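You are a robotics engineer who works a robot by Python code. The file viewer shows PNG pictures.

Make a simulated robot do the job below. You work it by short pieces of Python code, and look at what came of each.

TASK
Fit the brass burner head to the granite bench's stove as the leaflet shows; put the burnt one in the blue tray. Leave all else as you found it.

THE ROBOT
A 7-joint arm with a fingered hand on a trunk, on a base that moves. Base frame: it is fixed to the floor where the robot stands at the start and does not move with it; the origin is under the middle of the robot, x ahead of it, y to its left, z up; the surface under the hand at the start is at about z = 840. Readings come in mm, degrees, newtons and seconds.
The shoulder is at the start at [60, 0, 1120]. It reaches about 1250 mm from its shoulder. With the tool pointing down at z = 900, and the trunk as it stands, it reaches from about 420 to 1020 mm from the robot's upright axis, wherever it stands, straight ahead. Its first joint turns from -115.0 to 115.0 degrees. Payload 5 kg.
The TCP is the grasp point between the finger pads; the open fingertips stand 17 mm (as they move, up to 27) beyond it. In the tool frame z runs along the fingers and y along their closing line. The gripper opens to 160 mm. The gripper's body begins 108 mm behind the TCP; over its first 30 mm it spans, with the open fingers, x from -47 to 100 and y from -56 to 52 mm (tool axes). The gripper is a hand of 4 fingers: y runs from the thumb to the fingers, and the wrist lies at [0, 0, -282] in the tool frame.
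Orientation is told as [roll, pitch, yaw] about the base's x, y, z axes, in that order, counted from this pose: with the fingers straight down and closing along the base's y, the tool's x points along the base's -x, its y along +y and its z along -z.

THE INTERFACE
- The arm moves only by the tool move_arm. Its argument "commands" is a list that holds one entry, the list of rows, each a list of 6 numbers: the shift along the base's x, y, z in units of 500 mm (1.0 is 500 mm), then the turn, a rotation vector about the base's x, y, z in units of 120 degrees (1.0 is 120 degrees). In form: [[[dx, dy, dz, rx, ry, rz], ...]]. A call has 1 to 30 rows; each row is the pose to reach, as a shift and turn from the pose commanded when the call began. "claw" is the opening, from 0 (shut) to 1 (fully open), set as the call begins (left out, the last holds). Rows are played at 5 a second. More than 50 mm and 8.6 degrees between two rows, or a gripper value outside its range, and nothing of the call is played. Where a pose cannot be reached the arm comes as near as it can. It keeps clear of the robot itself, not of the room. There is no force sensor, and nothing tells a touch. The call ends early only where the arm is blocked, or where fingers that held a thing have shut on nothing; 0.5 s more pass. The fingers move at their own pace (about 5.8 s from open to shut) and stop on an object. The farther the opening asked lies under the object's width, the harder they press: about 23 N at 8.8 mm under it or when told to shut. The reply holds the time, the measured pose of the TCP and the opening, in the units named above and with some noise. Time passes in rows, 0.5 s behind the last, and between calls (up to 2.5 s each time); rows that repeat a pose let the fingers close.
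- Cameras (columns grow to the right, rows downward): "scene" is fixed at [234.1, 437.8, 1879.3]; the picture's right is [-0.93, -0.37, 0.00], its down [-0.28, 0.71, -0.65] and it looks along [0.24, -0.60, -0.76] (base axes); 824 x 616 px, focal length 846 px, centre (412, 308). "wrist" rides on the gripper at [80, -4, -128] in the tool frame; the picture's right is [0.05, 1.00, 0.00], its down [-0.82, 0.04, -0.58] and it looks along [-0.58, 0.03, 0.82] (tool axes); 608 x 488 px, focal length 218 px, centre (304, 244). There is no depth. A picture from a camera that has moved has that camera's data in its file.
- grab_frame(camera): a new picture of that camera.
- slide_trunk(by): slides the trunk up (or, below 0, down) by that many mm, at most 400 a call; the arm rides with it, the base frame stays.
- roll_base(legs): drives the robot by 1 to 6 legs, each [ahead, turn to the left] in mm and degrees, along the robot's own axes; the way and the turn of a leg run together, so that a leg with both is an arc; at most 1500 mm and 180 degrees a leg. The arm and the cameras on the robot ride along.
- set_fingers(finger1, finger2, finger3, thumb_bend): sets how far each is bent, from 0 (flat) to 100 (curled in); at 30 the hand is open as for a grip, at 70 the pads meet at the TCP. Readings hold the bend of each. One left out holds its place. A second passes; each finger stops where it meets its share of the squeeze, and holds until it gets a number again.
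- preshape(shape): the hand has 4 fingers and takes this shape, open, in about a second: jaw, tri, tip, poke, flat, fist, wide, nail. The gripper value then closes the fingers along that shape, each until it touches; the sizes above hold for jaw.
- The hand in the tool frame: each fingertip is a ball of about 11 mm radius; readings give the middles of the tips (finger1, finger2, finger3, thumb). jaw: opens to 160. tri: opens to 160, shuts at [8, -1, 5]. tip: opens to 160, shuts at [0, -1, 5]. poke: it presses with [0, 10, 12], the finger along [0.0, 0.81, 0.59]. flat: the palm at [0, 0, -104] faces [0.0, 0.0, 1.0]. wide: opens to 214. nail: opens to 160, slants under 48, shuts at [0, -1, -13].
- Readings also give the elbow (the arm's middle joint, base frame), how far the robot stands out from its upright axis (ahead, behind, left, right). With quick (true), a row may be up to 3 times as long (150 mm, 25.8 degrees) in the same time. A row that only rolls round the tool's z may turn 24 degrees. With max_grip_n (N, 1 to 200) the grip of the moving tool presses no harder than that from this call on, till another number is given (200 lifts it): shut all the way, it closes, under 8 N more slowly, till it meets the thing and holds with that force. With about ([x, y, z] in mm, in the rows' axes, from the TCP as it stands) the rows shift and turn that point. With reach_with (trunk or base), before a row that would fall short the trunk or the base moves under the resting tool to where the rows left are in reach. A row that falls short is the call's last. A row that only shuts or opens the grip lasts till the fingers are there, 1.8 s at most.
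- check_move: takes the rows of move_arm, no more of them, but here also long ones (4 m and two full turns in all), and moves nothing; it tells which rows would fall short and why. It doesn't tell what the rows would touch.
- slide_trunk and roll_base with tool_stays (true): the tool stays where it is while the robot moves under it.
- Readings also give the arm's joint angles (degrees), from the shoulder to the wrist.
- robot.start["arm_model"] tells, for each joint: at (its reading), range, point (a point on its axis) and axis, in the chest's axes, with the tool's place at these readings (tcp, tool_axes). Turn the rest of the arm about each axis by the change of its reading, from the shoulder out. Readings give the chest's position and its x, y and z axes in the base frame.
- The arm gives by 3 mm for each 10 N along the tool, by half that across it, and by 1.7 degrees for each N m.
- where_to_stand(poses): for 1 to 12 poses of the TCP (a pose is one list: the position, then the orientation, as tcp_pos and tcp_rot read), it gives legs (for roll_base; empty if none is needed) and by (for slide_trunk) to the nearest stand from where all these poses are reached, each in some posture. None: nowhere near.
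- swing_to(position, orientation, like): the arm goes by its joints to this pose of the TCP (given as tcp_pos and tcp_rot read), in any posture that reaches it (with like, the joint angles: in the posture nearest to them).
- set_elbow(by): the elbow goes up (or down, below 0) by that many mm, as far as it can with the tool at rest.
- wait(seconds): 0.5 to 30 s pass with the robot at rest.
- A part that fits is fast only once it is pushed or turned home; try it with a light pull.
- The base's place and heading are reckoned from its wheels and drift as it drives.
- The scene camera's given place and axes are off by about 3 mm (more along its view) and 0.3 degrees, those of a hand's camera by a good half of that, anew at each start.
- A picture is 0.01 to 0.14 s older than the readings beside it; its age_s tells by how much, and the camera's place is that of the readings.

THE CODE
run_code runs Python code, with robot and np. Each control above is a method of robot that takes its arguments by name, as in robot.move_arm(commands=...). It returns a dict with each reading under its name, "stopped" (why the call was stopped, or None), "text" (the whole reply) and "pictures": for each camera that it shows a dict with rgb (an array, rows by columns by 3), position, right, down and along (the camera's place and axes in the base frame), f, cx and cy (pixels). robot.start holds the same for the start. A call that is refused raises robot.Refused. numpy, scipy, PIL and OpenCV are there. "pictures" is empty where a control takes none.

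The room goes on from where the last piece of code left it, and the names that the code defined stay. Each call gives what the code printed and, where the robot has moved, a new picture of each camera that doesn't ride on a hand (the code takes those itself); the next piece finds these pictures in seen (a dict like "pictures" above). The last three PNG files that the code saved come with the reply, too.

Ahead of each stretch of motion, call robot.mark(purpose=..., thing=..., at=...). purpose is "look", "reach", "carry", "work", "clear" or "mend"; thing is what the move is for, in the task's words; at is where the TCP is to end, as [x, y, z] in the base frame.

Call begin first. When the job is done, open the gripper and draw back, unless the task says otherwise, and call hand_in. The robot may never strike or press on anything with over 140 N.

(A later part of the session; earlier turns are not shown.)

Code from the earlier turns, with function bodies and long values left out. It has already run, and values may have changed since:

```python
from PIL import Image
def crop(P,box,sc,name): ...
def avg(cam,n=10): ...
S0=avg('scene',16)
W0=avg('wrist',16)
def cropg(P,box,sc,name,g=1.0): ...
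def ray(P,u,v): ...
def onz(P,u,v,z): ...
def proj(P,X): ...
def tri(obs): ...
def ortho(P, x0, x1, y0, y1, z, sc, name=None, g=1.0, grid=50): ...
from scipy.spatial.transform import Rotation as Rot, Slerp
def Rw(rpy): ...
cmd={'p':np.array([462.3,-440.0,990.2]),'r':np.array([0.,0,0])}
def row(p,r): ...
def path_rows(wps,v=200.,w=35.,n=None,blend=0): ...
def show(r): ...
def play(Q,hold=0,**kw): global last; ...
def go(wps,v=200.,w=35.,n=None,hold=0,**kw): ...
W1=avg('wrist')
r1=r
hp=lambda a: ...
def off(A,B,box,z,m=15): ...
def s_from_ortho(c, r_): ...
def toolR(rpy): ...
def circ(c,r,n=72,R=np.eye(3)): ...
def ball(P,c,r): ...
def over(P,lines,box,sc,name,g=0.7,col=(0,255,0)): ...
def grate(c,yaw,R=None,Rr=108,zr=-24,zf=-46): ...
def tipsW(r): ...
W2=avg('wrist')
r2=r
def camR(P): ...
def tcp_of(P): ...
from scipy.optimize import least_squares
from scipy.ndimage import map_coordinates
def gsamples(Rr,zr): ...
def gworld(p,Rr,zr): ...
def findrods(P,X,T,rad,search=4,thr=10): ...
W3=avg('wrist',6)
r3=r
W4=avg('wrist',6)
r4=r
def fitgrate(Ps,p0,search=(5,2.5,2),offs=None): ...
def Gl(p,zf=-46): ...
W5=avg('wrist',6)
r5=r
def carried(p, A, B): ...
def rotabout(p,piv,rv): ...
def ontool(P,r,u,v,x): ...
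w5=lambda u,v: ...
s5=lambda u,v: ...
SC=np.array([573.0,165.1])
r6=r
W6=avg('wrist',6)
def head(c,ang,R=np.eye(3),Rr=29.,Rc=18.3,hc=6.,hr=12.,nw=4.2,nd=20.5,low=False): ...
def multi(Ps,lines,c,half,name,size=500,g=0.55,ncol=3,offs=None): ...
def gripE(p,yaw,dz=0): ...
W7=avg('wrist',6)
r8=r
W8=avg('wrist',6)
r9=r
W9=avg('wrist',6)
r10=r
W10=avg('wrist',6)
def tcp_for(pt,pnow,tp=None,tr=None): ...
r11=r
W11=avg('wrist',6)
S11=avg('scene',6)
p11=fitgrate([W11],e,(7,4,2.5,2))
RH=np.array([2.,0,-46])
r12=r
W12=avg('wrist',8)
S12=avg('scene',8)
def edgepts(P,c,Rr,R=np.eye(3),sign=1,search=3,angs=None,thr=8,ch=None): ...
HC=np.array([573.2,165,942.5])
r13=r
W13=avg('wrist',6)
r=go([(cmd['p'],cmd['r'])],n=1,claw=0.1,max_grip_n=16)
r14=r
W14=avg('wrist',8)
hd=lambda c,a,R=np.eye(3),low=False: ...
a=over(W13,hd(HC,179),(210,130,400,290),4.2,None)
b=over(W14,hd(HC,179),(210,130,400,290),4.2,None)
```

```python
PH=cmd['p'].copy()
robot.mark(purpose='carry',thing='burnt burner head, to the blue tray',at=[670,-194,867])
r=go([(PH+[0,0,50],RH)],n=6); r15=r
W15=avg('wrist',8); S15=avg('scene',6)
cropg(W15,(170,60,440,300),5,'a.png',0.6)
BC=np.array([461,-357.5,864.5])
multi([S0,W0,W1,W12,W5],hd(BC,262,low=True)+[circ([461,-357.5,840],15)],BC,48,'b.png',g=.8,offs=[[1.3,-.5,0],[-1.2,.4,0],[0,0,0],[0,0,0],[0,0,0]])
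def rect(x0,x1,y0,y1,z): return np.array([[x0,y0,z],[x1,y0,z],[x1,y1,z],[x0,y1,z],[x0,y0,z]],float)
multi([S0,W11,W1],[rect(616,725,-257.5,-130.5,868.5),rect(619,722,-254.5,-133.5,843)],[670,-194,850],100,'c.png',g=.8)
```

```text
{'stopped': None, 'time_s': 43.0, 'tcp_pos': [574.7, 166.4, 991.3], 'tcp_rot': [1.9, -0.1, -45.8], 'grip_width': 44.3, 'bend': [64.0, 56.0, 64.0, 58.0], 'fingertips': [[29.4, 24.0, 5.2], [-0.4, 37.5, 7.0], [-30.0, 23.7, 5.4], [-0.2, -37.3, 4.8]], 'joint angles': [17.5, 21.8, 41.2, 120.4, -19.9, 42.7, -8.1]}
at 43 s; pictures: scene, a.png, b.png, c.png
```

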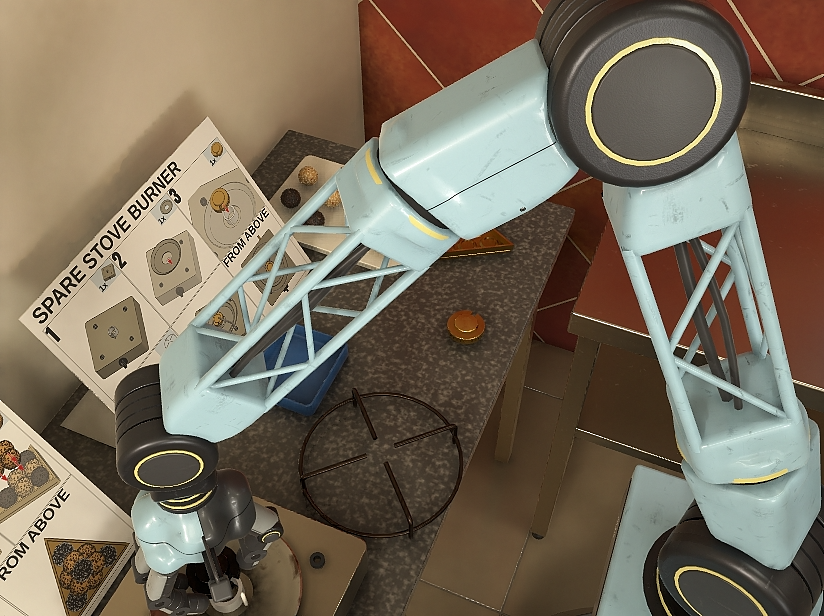

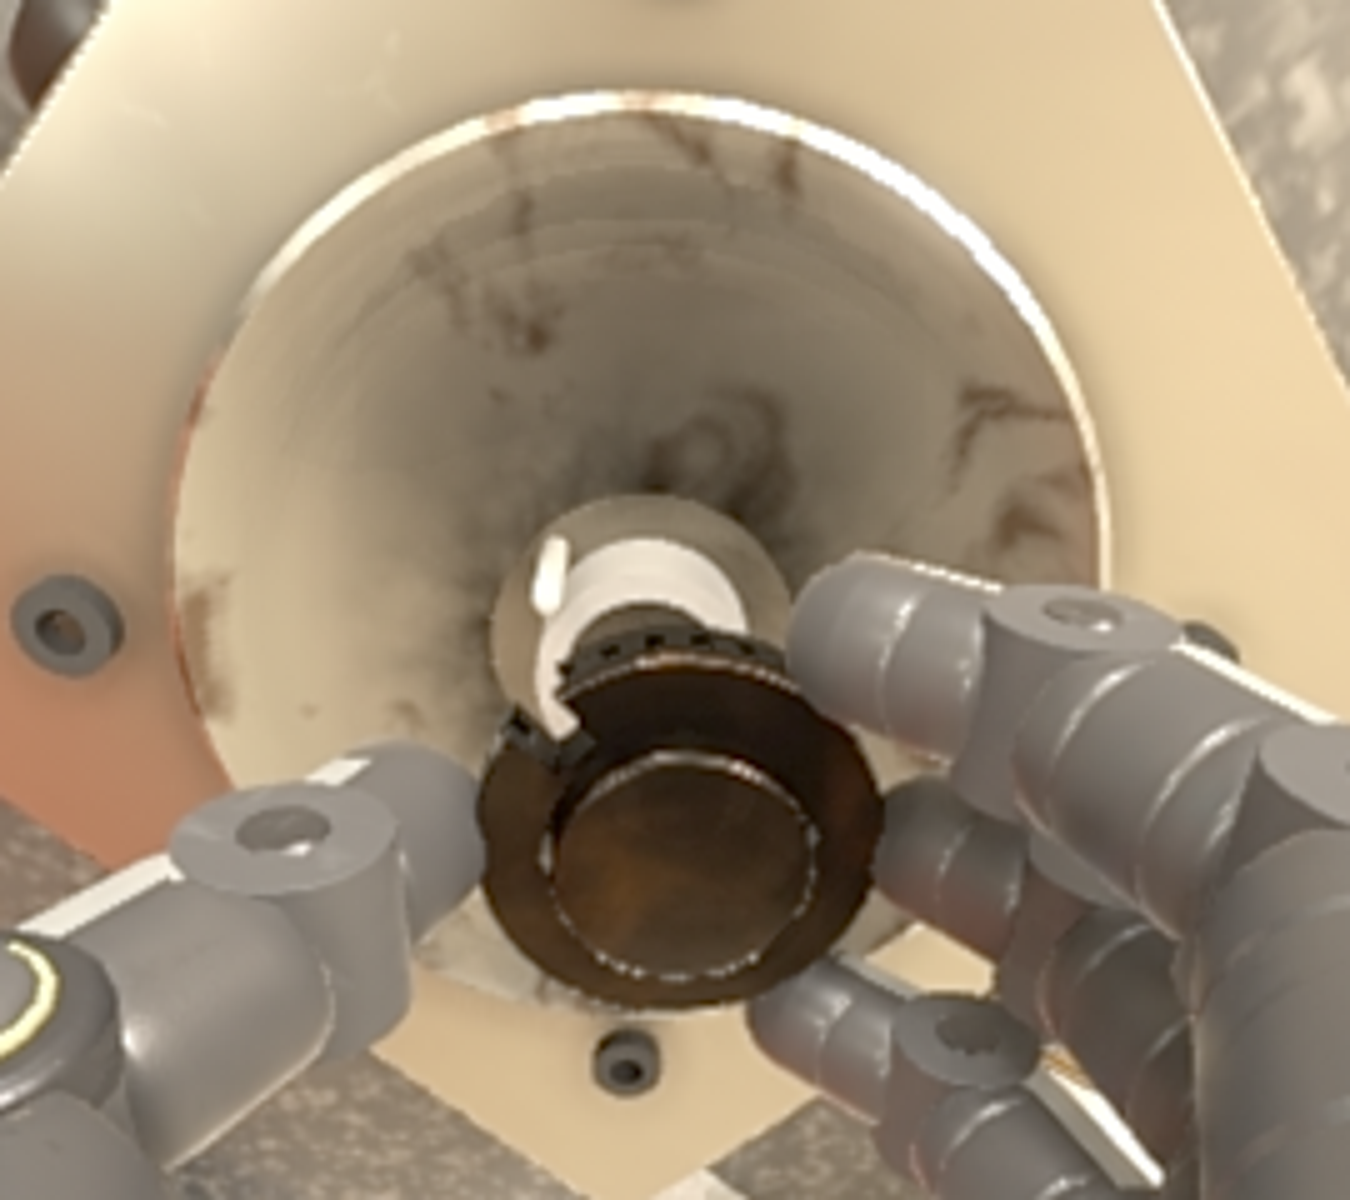

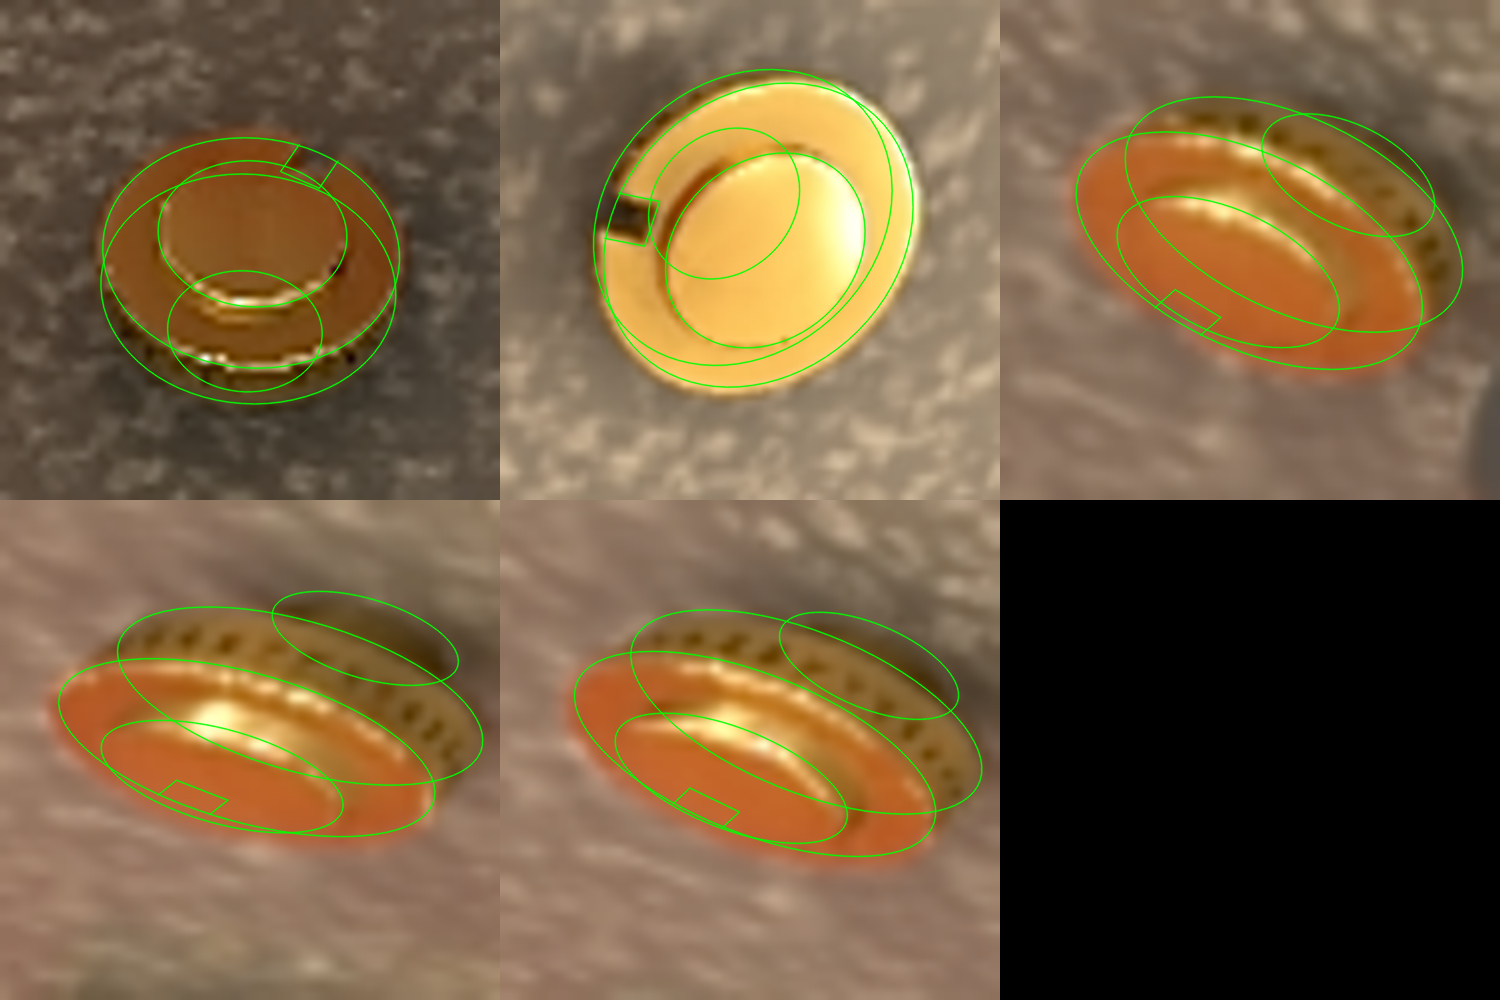

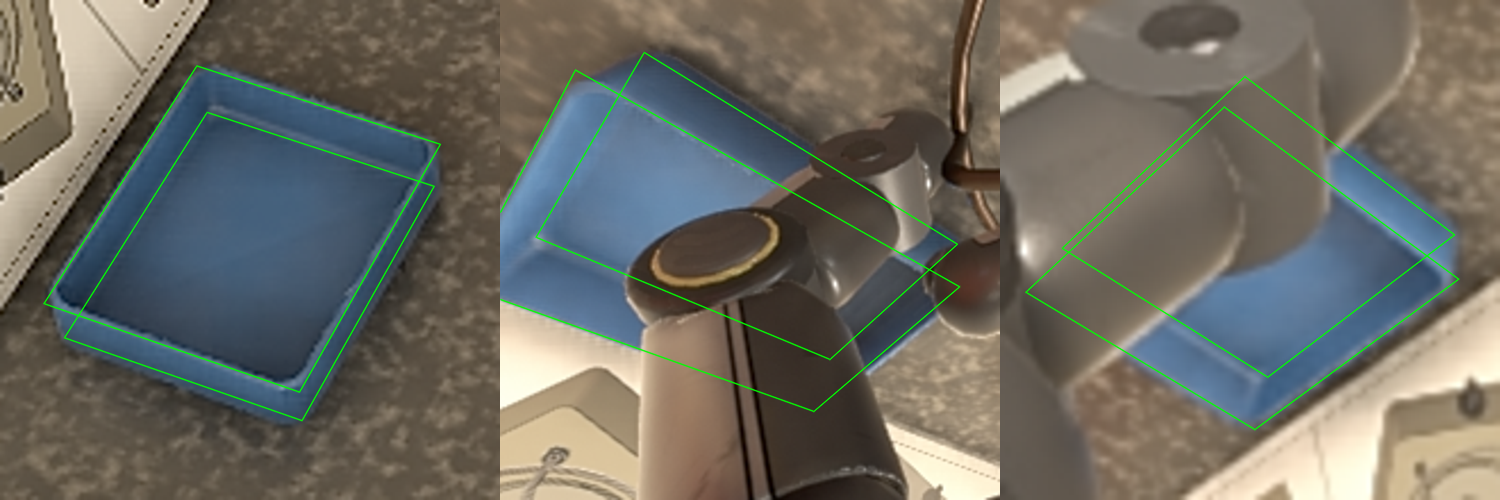

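```python
RT=np.array([2.,0,-1])
def with_slow_end(wps,fin,v=150,w=35,fr=(.45,.75,.92,1)):
    Q=path_rows(wps,v=v,w=w)[:-1]
    return np.vstack([Q]+[Q[-1]+(np.r_[fin[0],fin[1]]-Q[-1])*s_ for s_ in fr])
Q=with_slow_end([([625,-10,992],[2,0,-24]),([667,-175,945],[2,0,-3]),([670,-193.5,890],RT)],([670,-193.5,869],RT))
r=play(Q); r16=r
W16=avg('wrist',6); S16=avg('scene',8)
cropg(W16,(100,0,520,330),3.3,'a.png',0.7)
cropg(S16,(180,545,280,616),10,'b.png',0.6)
```

```text
{'stopped': None, 'time_s': 47.0, 'tcp_pos': [671.7, -193.4, 870.6], 'tcp_rot': [1.8, -0.1, -1.1], 'grip_width': 44.3, 'bend': [64.0, 56.0, 64.0, 58.0], 'fingertips': [[29.4, 24.0, 5.2], [-0.4, 37.5, 7.0], [-30.0, 23.7, 5.4], [-0.2, -37.3, 4.8]], 'joint angles': [48.5, 44.1, 40.6, 106.6, -37.4, 44.1, -76.8]}
at 47 s; pictures: scene, a.png, b.png
```

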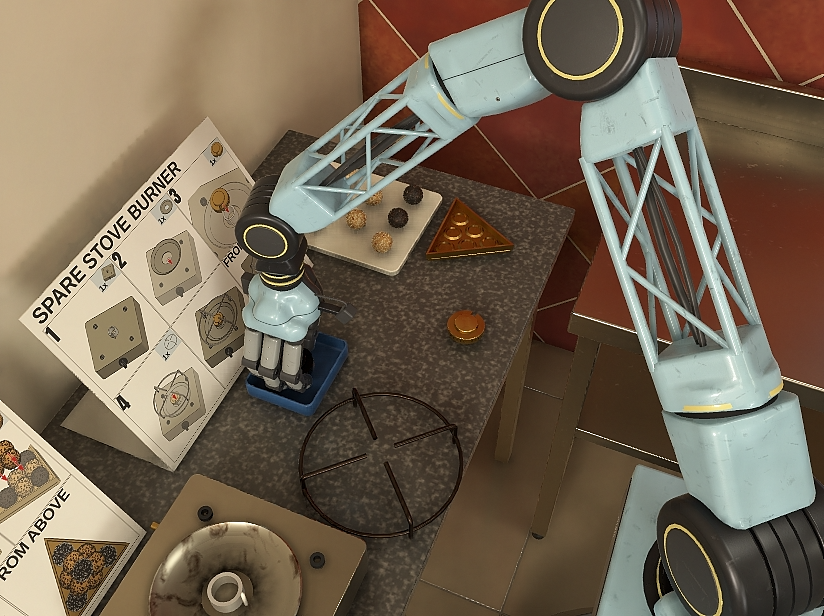

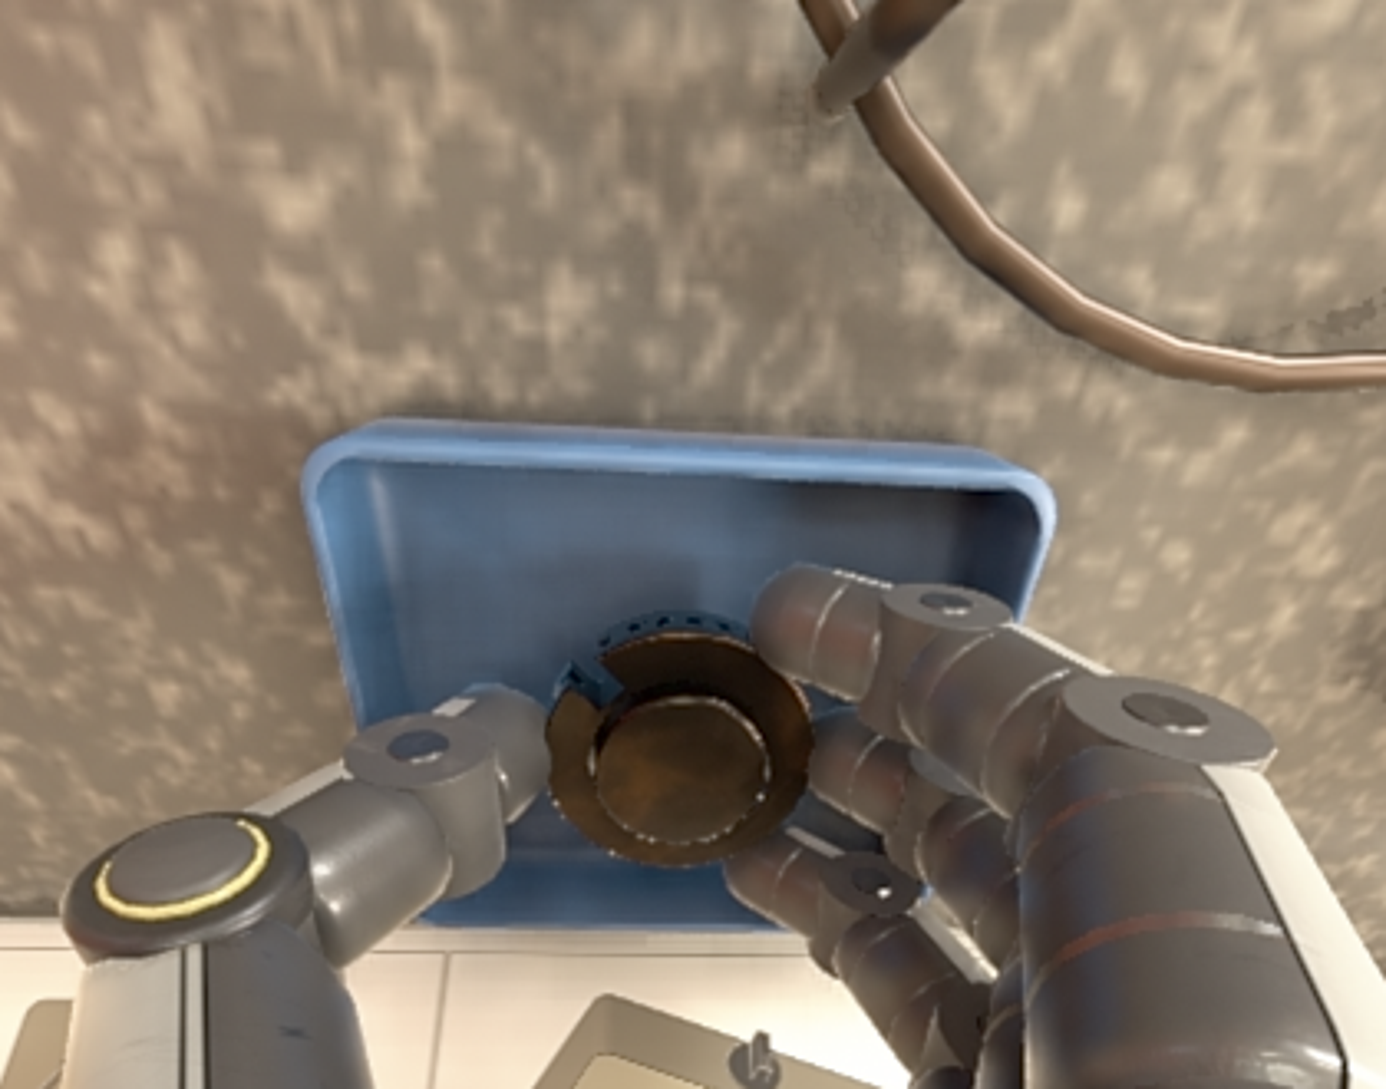

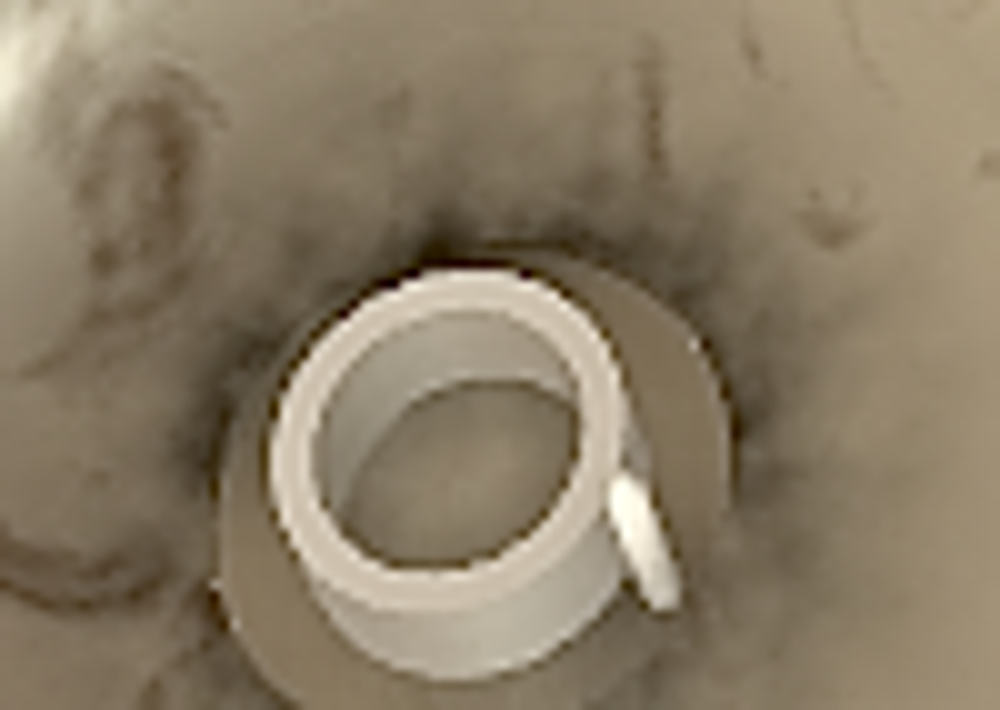

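```python
robot.mark(purpose='clear',thing='burnt burner head',at=[670,-193.5,915])
r=go([(cmd['p'],cmd['r'])],n=1,claw=0.41)
assert r['fingertips'][1][1]>40, 'not open yet'
r=go([(cmd['p']+[-2,-1,42],cmd['r'])],n=4)
RB=np.array([2.,0,37]); 
robot.mark(purpose='reach',thing='brass burner head',at=[461,-357,866])
Q=path_rows([([600,-255,940],[2,0,12]),([475,-348,928],[2,0,35]),([461,-357.3,902],RB)],v=150)
print(robot.check_move(commands=[[row(q[:3],q[3:]) for q in Q]+[row([461,-357.3,866],RB)]])['text'])
r=play(Q,claw=0.5); r17=r
W17=avg('wrist',8); S17=avg('scene',8)
BC=np.array([461,-357.5,866.5])
over(W17,hd(BC,262),(210,110,400,290),7,'a.png',g=1)
```

```text
{'stopped': None, 'time_s': 48.4, 'tcp_pos': [671.6, -193.5, 868.5], 'tcp_rot': [1.8, -0.2, -1.1], 'grip_width': 66.8, 'bend': [54.0, 52.0, 54.0, 53.0], 'fingertips': [[30.4, 41.8, 5.5], [-0.3, 46.1, 6.0], [-29.0, 42.7, 6.6], [0.0, -45.8, 4.3]], 'joint angles': [48.5, 44.1, 40.5, 106.6, -37.5, 44.0, -76.8]}
{'stopped': None, 'time_s': 49.6, 'tcp_pos': [667.8, -195.9, 913.3], 'tcp_rot': [1.8, -0.2, -1.2], 'grip_width': 65.4, 'bend': [54.0, 53.0, 54.0, 54.0], 'fingertips': [[30.5, 42.7, 5.9], [0.9, 44.0, 6.4], [-29.0, 42.7, 6.6], [0.0, -45.8, 4.3]], 'joint angles': [50.5, 40.7, 43.0, 106.5, -34.5, 47.1, -79.0]}
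every row is in reach
fingertips at the last pose, as now bent (base frame): [[411.0, -341.0, 862.0], [435.0, -322.0, 861.0], [459.0, -305.0, 862.0], [489.0, -394.0, 861.0]]
{'stopped': None, 'time_s': 52.4, 'tcp_pos': [461.4, -355.4, 901.5], 'tcp_rot': [2.0, -0.1, 37.2], 'grip_width': 78.6, 'bend': [50.0, 50.0, 50.0, 50.0], 'fingertips': [[29.9, 50.4, 5.4], [0.9, 49.4, 7.0], [-29.3, 50.5, 6.2], [0.0, -52.8, 3.9]], 'joint angles': [84.5, 38.6, 53.4, 120.9, -43.9, 44.9, -130.0]}
at 52 s; pictures: scene, a.png
```

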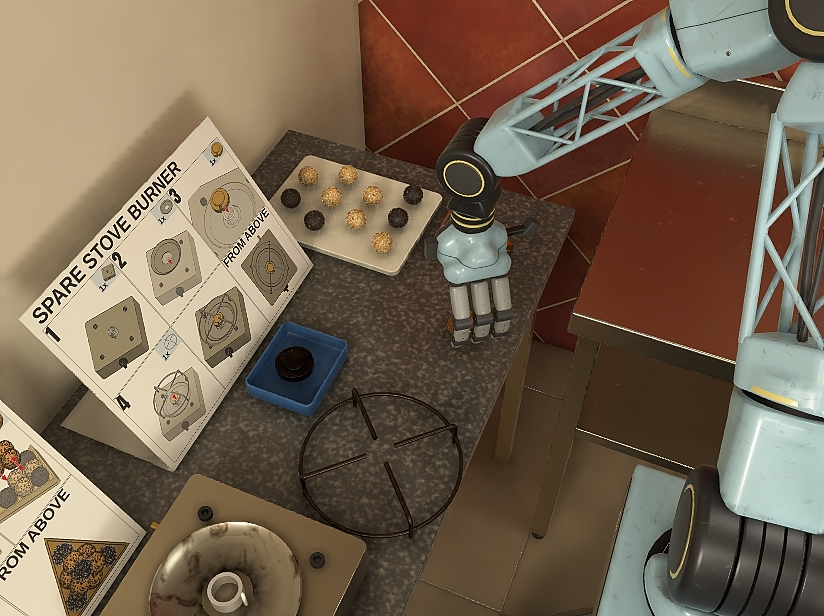

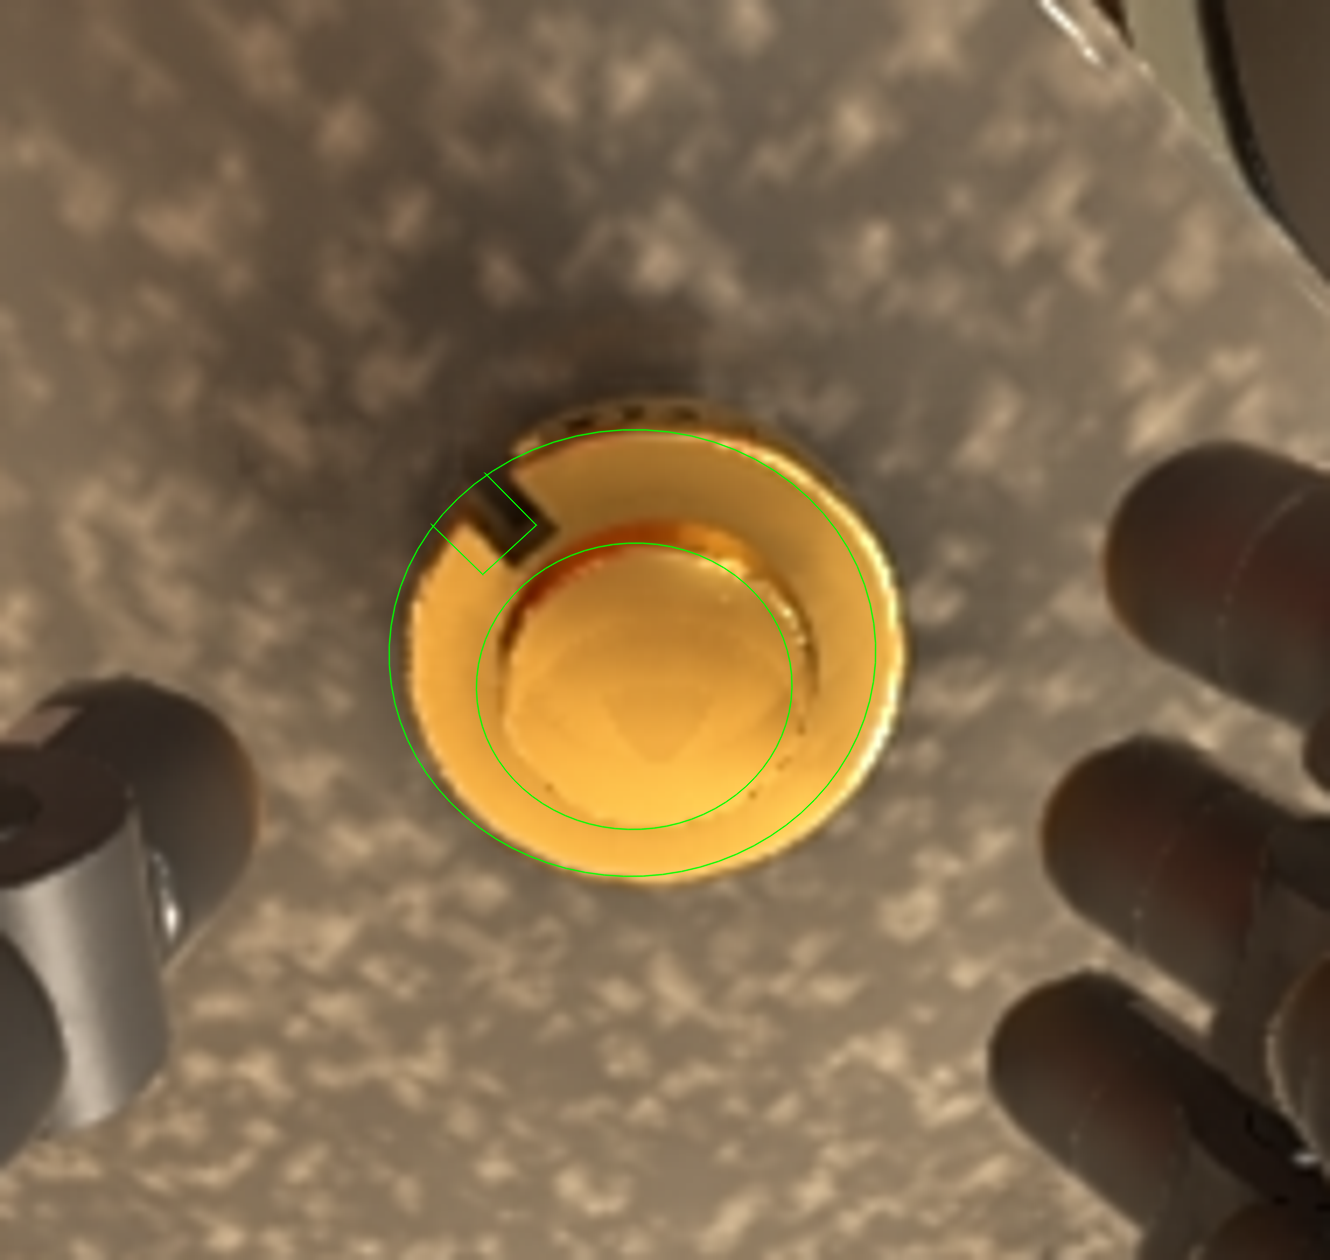

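```python
BC2=np.array([459.3,-355.3,866.5])
CT=np.array([80.,-4.6,-128.9])
allr=[(W0,robot.start),(W1,r1),(W2,r2),(W3,r3),(W4,r4),(W5,r5),(W6,r6),(W8,r8),(W9,r9),(W10,r10),(W11,r11),(W12,r12),(W13,r13),(W14,r14),(W15,r15),(W16,r16),(W17,r17)]
A=np.array([toolR(r['tcp_rot']).T@(P['position']-r['tcp_pos']) for P,r in allr]); CT=A.mean(0); print(CT,A.std(0))
CR=Rot.from_matrix([toolR(r['tcp_rot']).T@camR(P) for P,r in allr]).mean().as_matrix()
t,rr=tcp_of(W17); print(t,rr)
want=BC2+[0,0,-0.3]+0.3*toolR(RB)[:,1]
d=want-t; print('delta',d, 'cmd+d',cmd['p']+d,'abs',want)
tgt=0.65*(cmd['p']+d)+0.35*want; tgt[2]=865.6
r=go([(tgt,RB)],n=4); W18=avg('wrist',4)
r=go([(cmd['p'],cmd['r'])],n=1,claw=0.1,max_grip_n=16); r19=r
W19=avg('wrist',8)
def like(P,Q_): # picture P with camera pose of Q_
    D=dict(P); D.update({k:Q_[k] for k in ('position','right','down','along')}); return D
a=over(like(W15,W13),hd(HC,179),(210,130,400,290),4.2,None); b=over(like(W19,W13),hd(HC,179),(210,130,400,290),4.2,None,g=1)
Image.fromarray(np.hstack([a,b])).save('a.png')
```

```text
[  80.    -4.6 -129.5] [0.5 0.8 0.7]
[ 461.  -354.8  901.2] [ 2.  -0.2 37.1]
delta [ -1.8  -0.3 -35. ] cmd+d [ 459.2 -357.6  867. ] abs [ 459.1 -355.1  866.2]
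{'stopped': None, 'time_s': 53.6, 'tcp_pos': [458.5, -356.8, 865.7], 'tcp_rot': [2.1, -0.1, 37.1], 'grip_width': 78.6, 'bend': [50.0, 50.0, 50.0, 50.0], 'fingertips': [[29.9, 50.4, 5.4], [0.9, 49.4, 7.0], [-29.3, 50.5, 6.2], [0.0, -52.8, 3.9]], 'joint angles': [81.8, 41.0, 49.5, 121.5, -47.4, 41.8, -127.3]}
{'stopped': None, 'time_s': 55.3, 'tcp_pos': [458.6, -357.0, 865.7], 'tcp_rot': [2.1, -0.1, 37.1], 'grip_width': 43.4, 'bend': [63.0, 56.0, 63.0, 58.0], 'fingertips': [[30.4, 25.4, 4.7], [0.4, 39.6, 7.0], [-29.7, 23.6, 5.4], [-0.4, -37.0, 4.8]], 'joint angles': [81.8, 41.0, 49.5, 121.6, -47.5, 41.8, -127.3]}
at 55 s; pictures: scene, a.png
```

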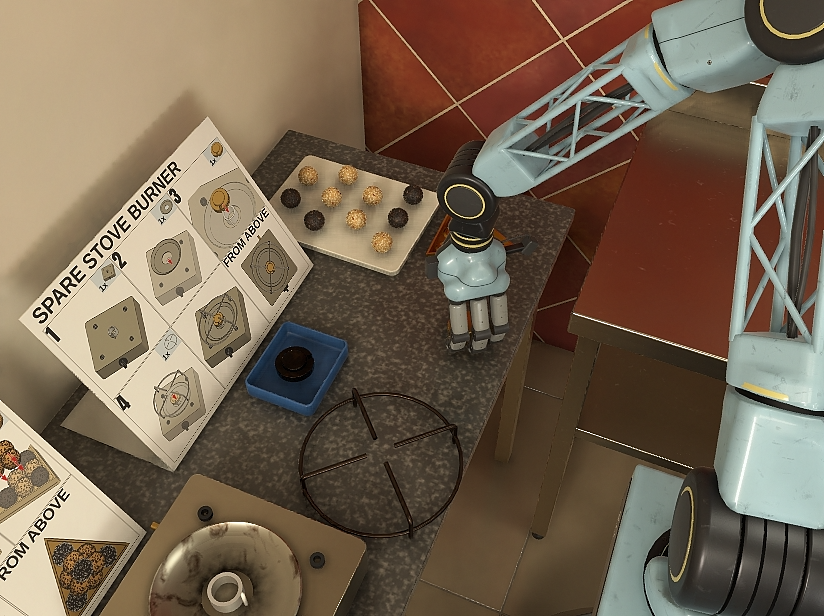

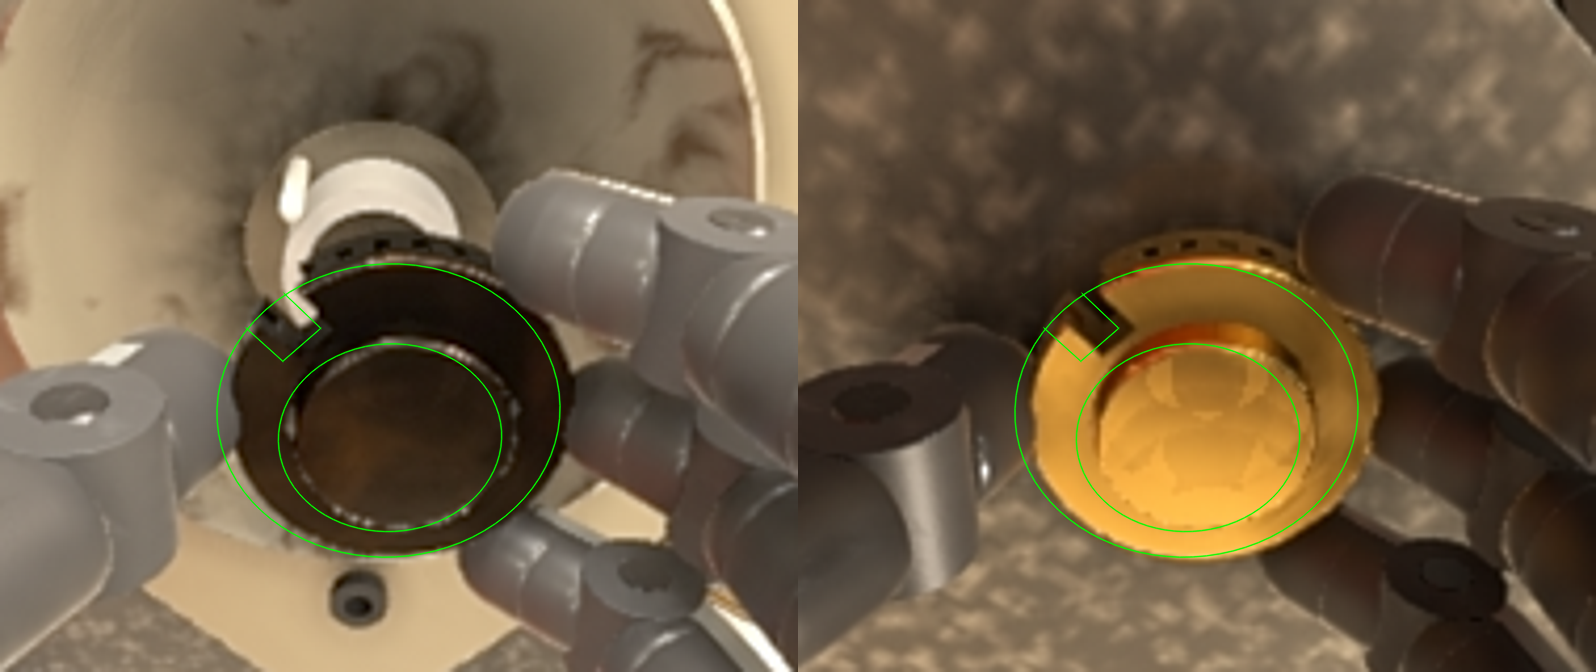

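```python
robot.mark(purpose='carry',thing='brass burner head, onto the burner tube',at=[572,163.7,942])
hov=np.array([571.6,163.5,968])
Q=with_slow_end([(cmd['p']+[3,8,55],[2,0,34]),([505,-170,975],[2,0,5]),([560,110,1002],[2,0,-39]),([571.6,162,990],RH)],(hov,RH),v=170,fr=(.5,.85,1))
r=play(Q); r20=r
W20=avg('wrist',10); S20=avg('scene',6)
def sock(c=SC,yaw=-1.0,z=919.5,R=109.4): return np.array([[c[0]+R*np.cos(np.radians(a+yaw)),c[1]+R*np.sin(np.radians(a+yaw)),z] for a in (45,135,225,315)])
def stove(): return [circ(s_,9.5) for s_ in sock()]+[circ(s_,4.8) for s_ in sock()]+[circ([SC[0],SC[1],923],87.7),circ([SC[0],SC[1],931],21.5),circ([SC[0],SC[1],931],16.5)]
over(W20,stove(),(130,0,450,310),4.4,'a.png')
```

```text
{'stopped': None, 'time_s': 60.1, 'tcp_pos': [571.6, 163.0, 968.3], 'tcp_rot': [2.2, -0.1, -45.8], 'grip_width': 43.4, 'bend': [63.0, 56.0, 63.0, 58.0], 'fingertips': [[30.1, 25.5, 5.5], [0.4, 39.6, 7.0], [-30.6, 24.7, 6.5], [-0.4, -37.0, 4.8]], 'joint angles': [18.6, 24.1, 42.3, 121.8, -23.7, 40.4, -5.0]}
at 60 s; pictures: scene, a.png
```

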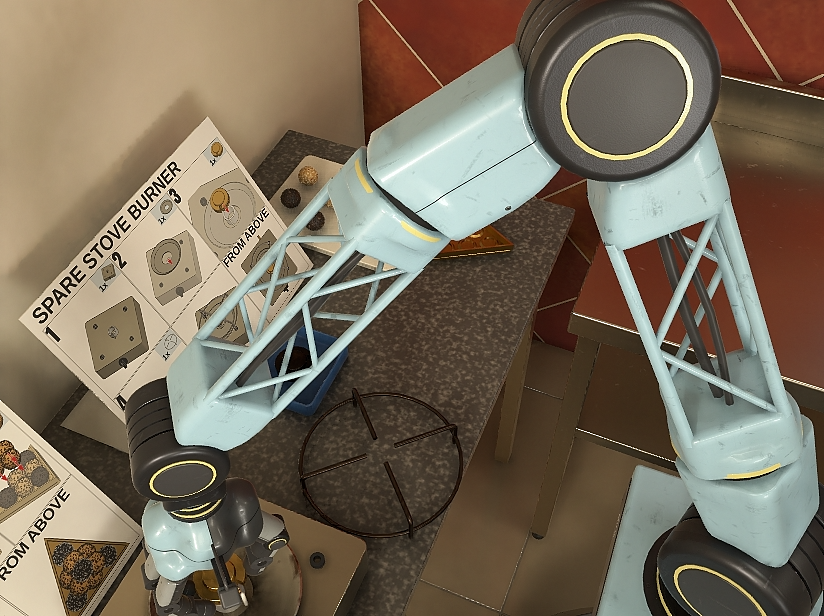

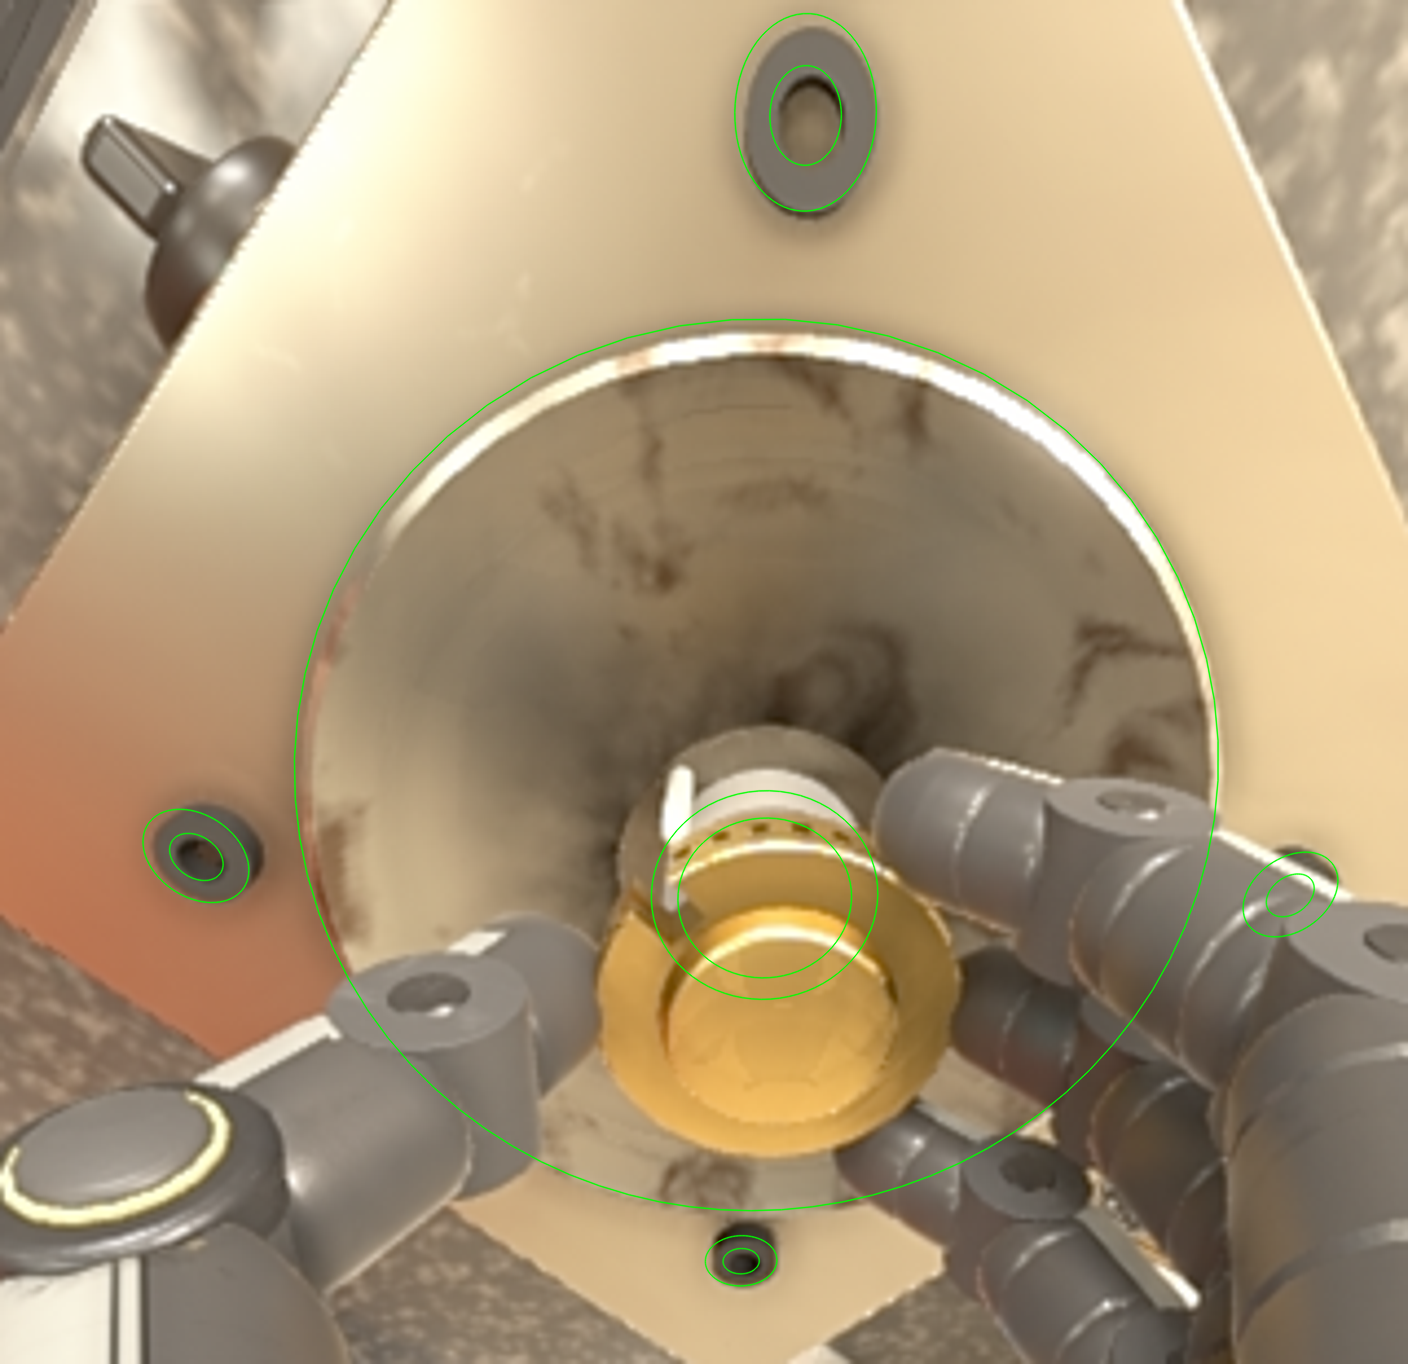

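```python
def shifted(P,d):
    D=dict(P); D['position']=P['position']+d; return D
def faredge(P,c,Rr,half=95,step=8,excl=(),**kw):
    a0=np.degrees(np.arctan2(*(c-P['position'])[[1,0]])); angs=[a for a in a0+np.arange(-half,half+1,step) if all(abs((a-e+180)%360-180)>w for e,w in excl)]
    return edgepts(P,c,Rr,angs=angs,**kw)
def cres(P,c,Rr,ob):
    a,uv,n=ob
    if len(a)==0: return np.zeros(0)
    return ((proj(P,c+Rr*np.stack([np.cos(a),np.sin(a),0*a],1))-uv)*n).sum(1)
def register(P,ids,rs=9.1):
    d=np.zeros(3)
    for se in (4,2):
        obs=[faredge(shifted(P,d),sock()[i],rs,search=se,ch=[1,0,0]) for i in ids]
        s=least_squares(lambda d:np.concatenate([cres(shifted(P,d),sock()[i],rs,o)/.4 for i,o in zip(ids,obs)]+[d/2]),d,loss='cauchy'); d=s.x
    print('reg',np.round(d,2).tolist(),[len(o[0]) for o in obs],round(np.median(abs(s.fun))*.4,2),round(np.median(s.fun)*.4,2)); return shifted(P,d)
V12=register(W12,[1,2,3]);V13=register(W13,[1,2]);V14=register(W14,[1,2]);V15=register(W15,[1,2,3]);V20=register(W20,[1,2,3])
def fithead(P,c,Rr=28.6,fixz=None,**kw):
    c=np.array(c,float)
    for se in (4,2):
        ob=faredge(P,c,Rr,half=105,step=4,search=se,**kw)
        s=least_squares(lambda c_:np.r_[cres(P,c_,Rr,ob)/.4,0 if fixz is None else (c_[2]-fixz)*20],c,loss='cauchy'); c=s.x
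    print('head',np.round(c,2).tolist(),len(ob[0]),round(np.median(abs(s.fun))*.4,2)); return c
fithead(V12,HC);fithead(V13,HC);fithead(V12,HC,fixz=942.5);h13=fithead(V13,HC,fixz=942.5)
ex=((44,14),(224,16),(-6,10))
fithead(V14,HC,fixz=942.5,excl=ex)
print([ (tcp_of(P)[0],tcp_of(P)[1]) for P in (V13,V14,V20)])
h20=fithead(V20,HC+[0,0,26],sign=-1,ch=[1,0,-1],excl=ex)
h19=fithead(W19,BC2,sign=-1,ch=[1,0,-1],excl=ex);h18=fithead(W18,BC2,sign=-1,ch=[1,0,-1]);h17=fithead(W17,BC2,sign=-1,ch=[1,0,-1])
zz=V20['position'][2]-(V13['position'][2]-942.5)+0.5
h20=fithead(V20,HC+[0,0,26],sign=-1,ch=[1,0,-1],excl=ex,fixz=zz)
tube=[circ([SC[0],SC[1],931],21),circ([SC[0],SC[1],931],16),circ([SC[0],SC[1],912],21),np.array([[548,165.5,912],[548,165.5,942]])]
ims=[over(V13,hd(h13,179),(240,160,370,280),6,None,g=.5),over(V20,hd(h20,179),(240,160,370,280),6,None,g=1.2),over(V15,tube,(240,130,370,250),6,None),over(shifted(S16,np.array([-.8,-.3,0])),tube,(195,556,260,616),12,None)]
Image.fromarray(np.vstack([np.hstack(ims[:2]),np.hstack(ims[2:])])).save('a.png')
```

```text
reg [-0.29, 0.11, 1.22] [24, 24, 24] 0.13 0.06
reg [0.48, -0.48, 1.58] [13, 24] 0.15 0.06
reg [-0.14, 0.23, 0.74] [14, 24] 0.12 0.05
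reg [-0.16, 0.66, 0.04] [24, 24, 24] 0.11 0.02
reg [-1.14, -0.1, 0.32] [24, 24, 24] 0.16 0.11
head [573.09, 165.0, 943.33] 53 0.12
head [572.86, 165.34, 943.91] 53 0.14
head [573.56, 164.67, 942.5] 53 0.12
head [573.83, 164.49, 942.51] 53 0.16
head [574.79, 164.43, 942.5] 35 0.1
[(array([574. , 166.1, 944.2]), array([  2. ,   0.1, -45.9])), (array([573.2, 165.2, 944. ]), array([  2. ,   0.2, -45.9])), (array([572.1, 163.6, 969.7]), array([  2.2,  -0. , -45.9]))]
head [572.89, 164.48, 970.71] 35 0.12
head [459.44, -354.96, 866.28] 41 0.2
head [460.04, -357.5, 867.04] 53 0.15
head [461.23, -354.31, 864.23] 53 0.2
head [574.58, 163.0, 968.25] 34 0.14
at 60 s; pictures: a.png
```

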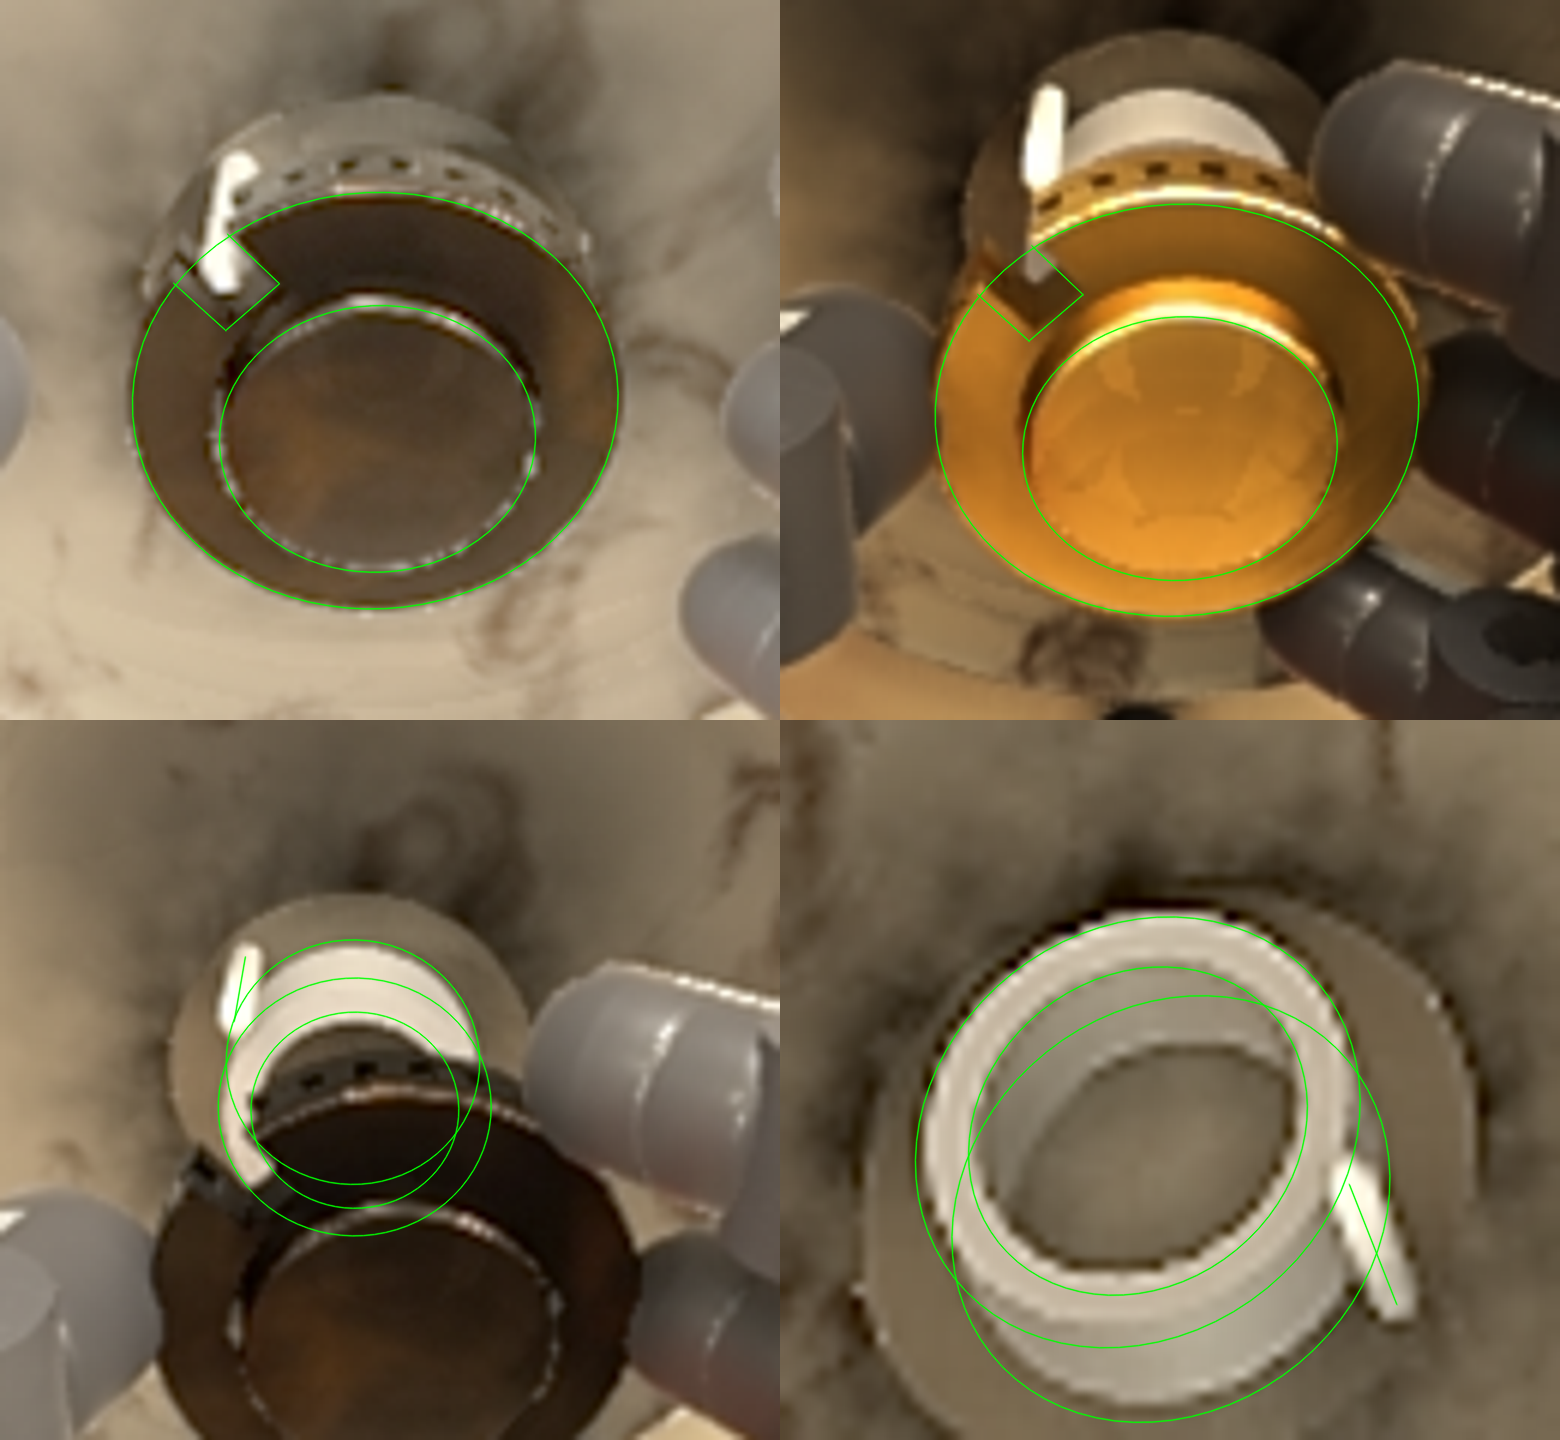

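```python
xy=cmd['p'][:2]+[-0.2,0.8]
Q=np.array([np.r_[xy,z,RH] for z in (965,961,958,955.5,953,951.5)])
r=play(Q); r21=r
W21=avg('wrist',8); V21=register(W21,[1,2])
h21=fithead(V21,HC+[0,0,10],sign=-1,ch=[1,0,-1],excl=ex)
print(camR(V20).T@(fithead(V20,HC+[0,0,26],sign=-1,ch=[1,0,-1],excl=ex)-V20['position']),camR(V21).T@(h21-V21['position']))
ims=[over(V20,hd(h20,179),(240,160,370,280),6,None,g=1.2),over(like(V21,V20),hd(h20,179),(240,160,370,280),6,None,g=1.2)]
Image.fromarray(np.hstack(ims)).save('a.png')
```

```text
{'stopped': None, 'time_s': 61.6, 'tcp_pos': [572.8, 163.5, 951.2], 'tcp_rot': [2.1, 0.0, -45.8], 'grip_width': 43.4, 'bend': [63.0, 56.0, 63.0, 58.0], 'fingertips': [[30.1, 25.5, 5.5], [0.4, 39.6, 7.0], [-30.6, 24.7, 6.5], [-0.4, -35.7, 3.5]], 'joint angles': [18.0, 25.7, 41.9, 122.4, -26.1, 38.7, -2.9]}
reg [0.41, 0.13, 1.34] [20, 24] 0.15 0.06
head [571.85, 166.12, 955.63] 35 0.12
head [572.89, 164.48, 970.71] 35 0.12
[  1.7  -8.9 151.2] [  1.8  -9.  149.6]
at 62 s; pictures: scene, a.png
```

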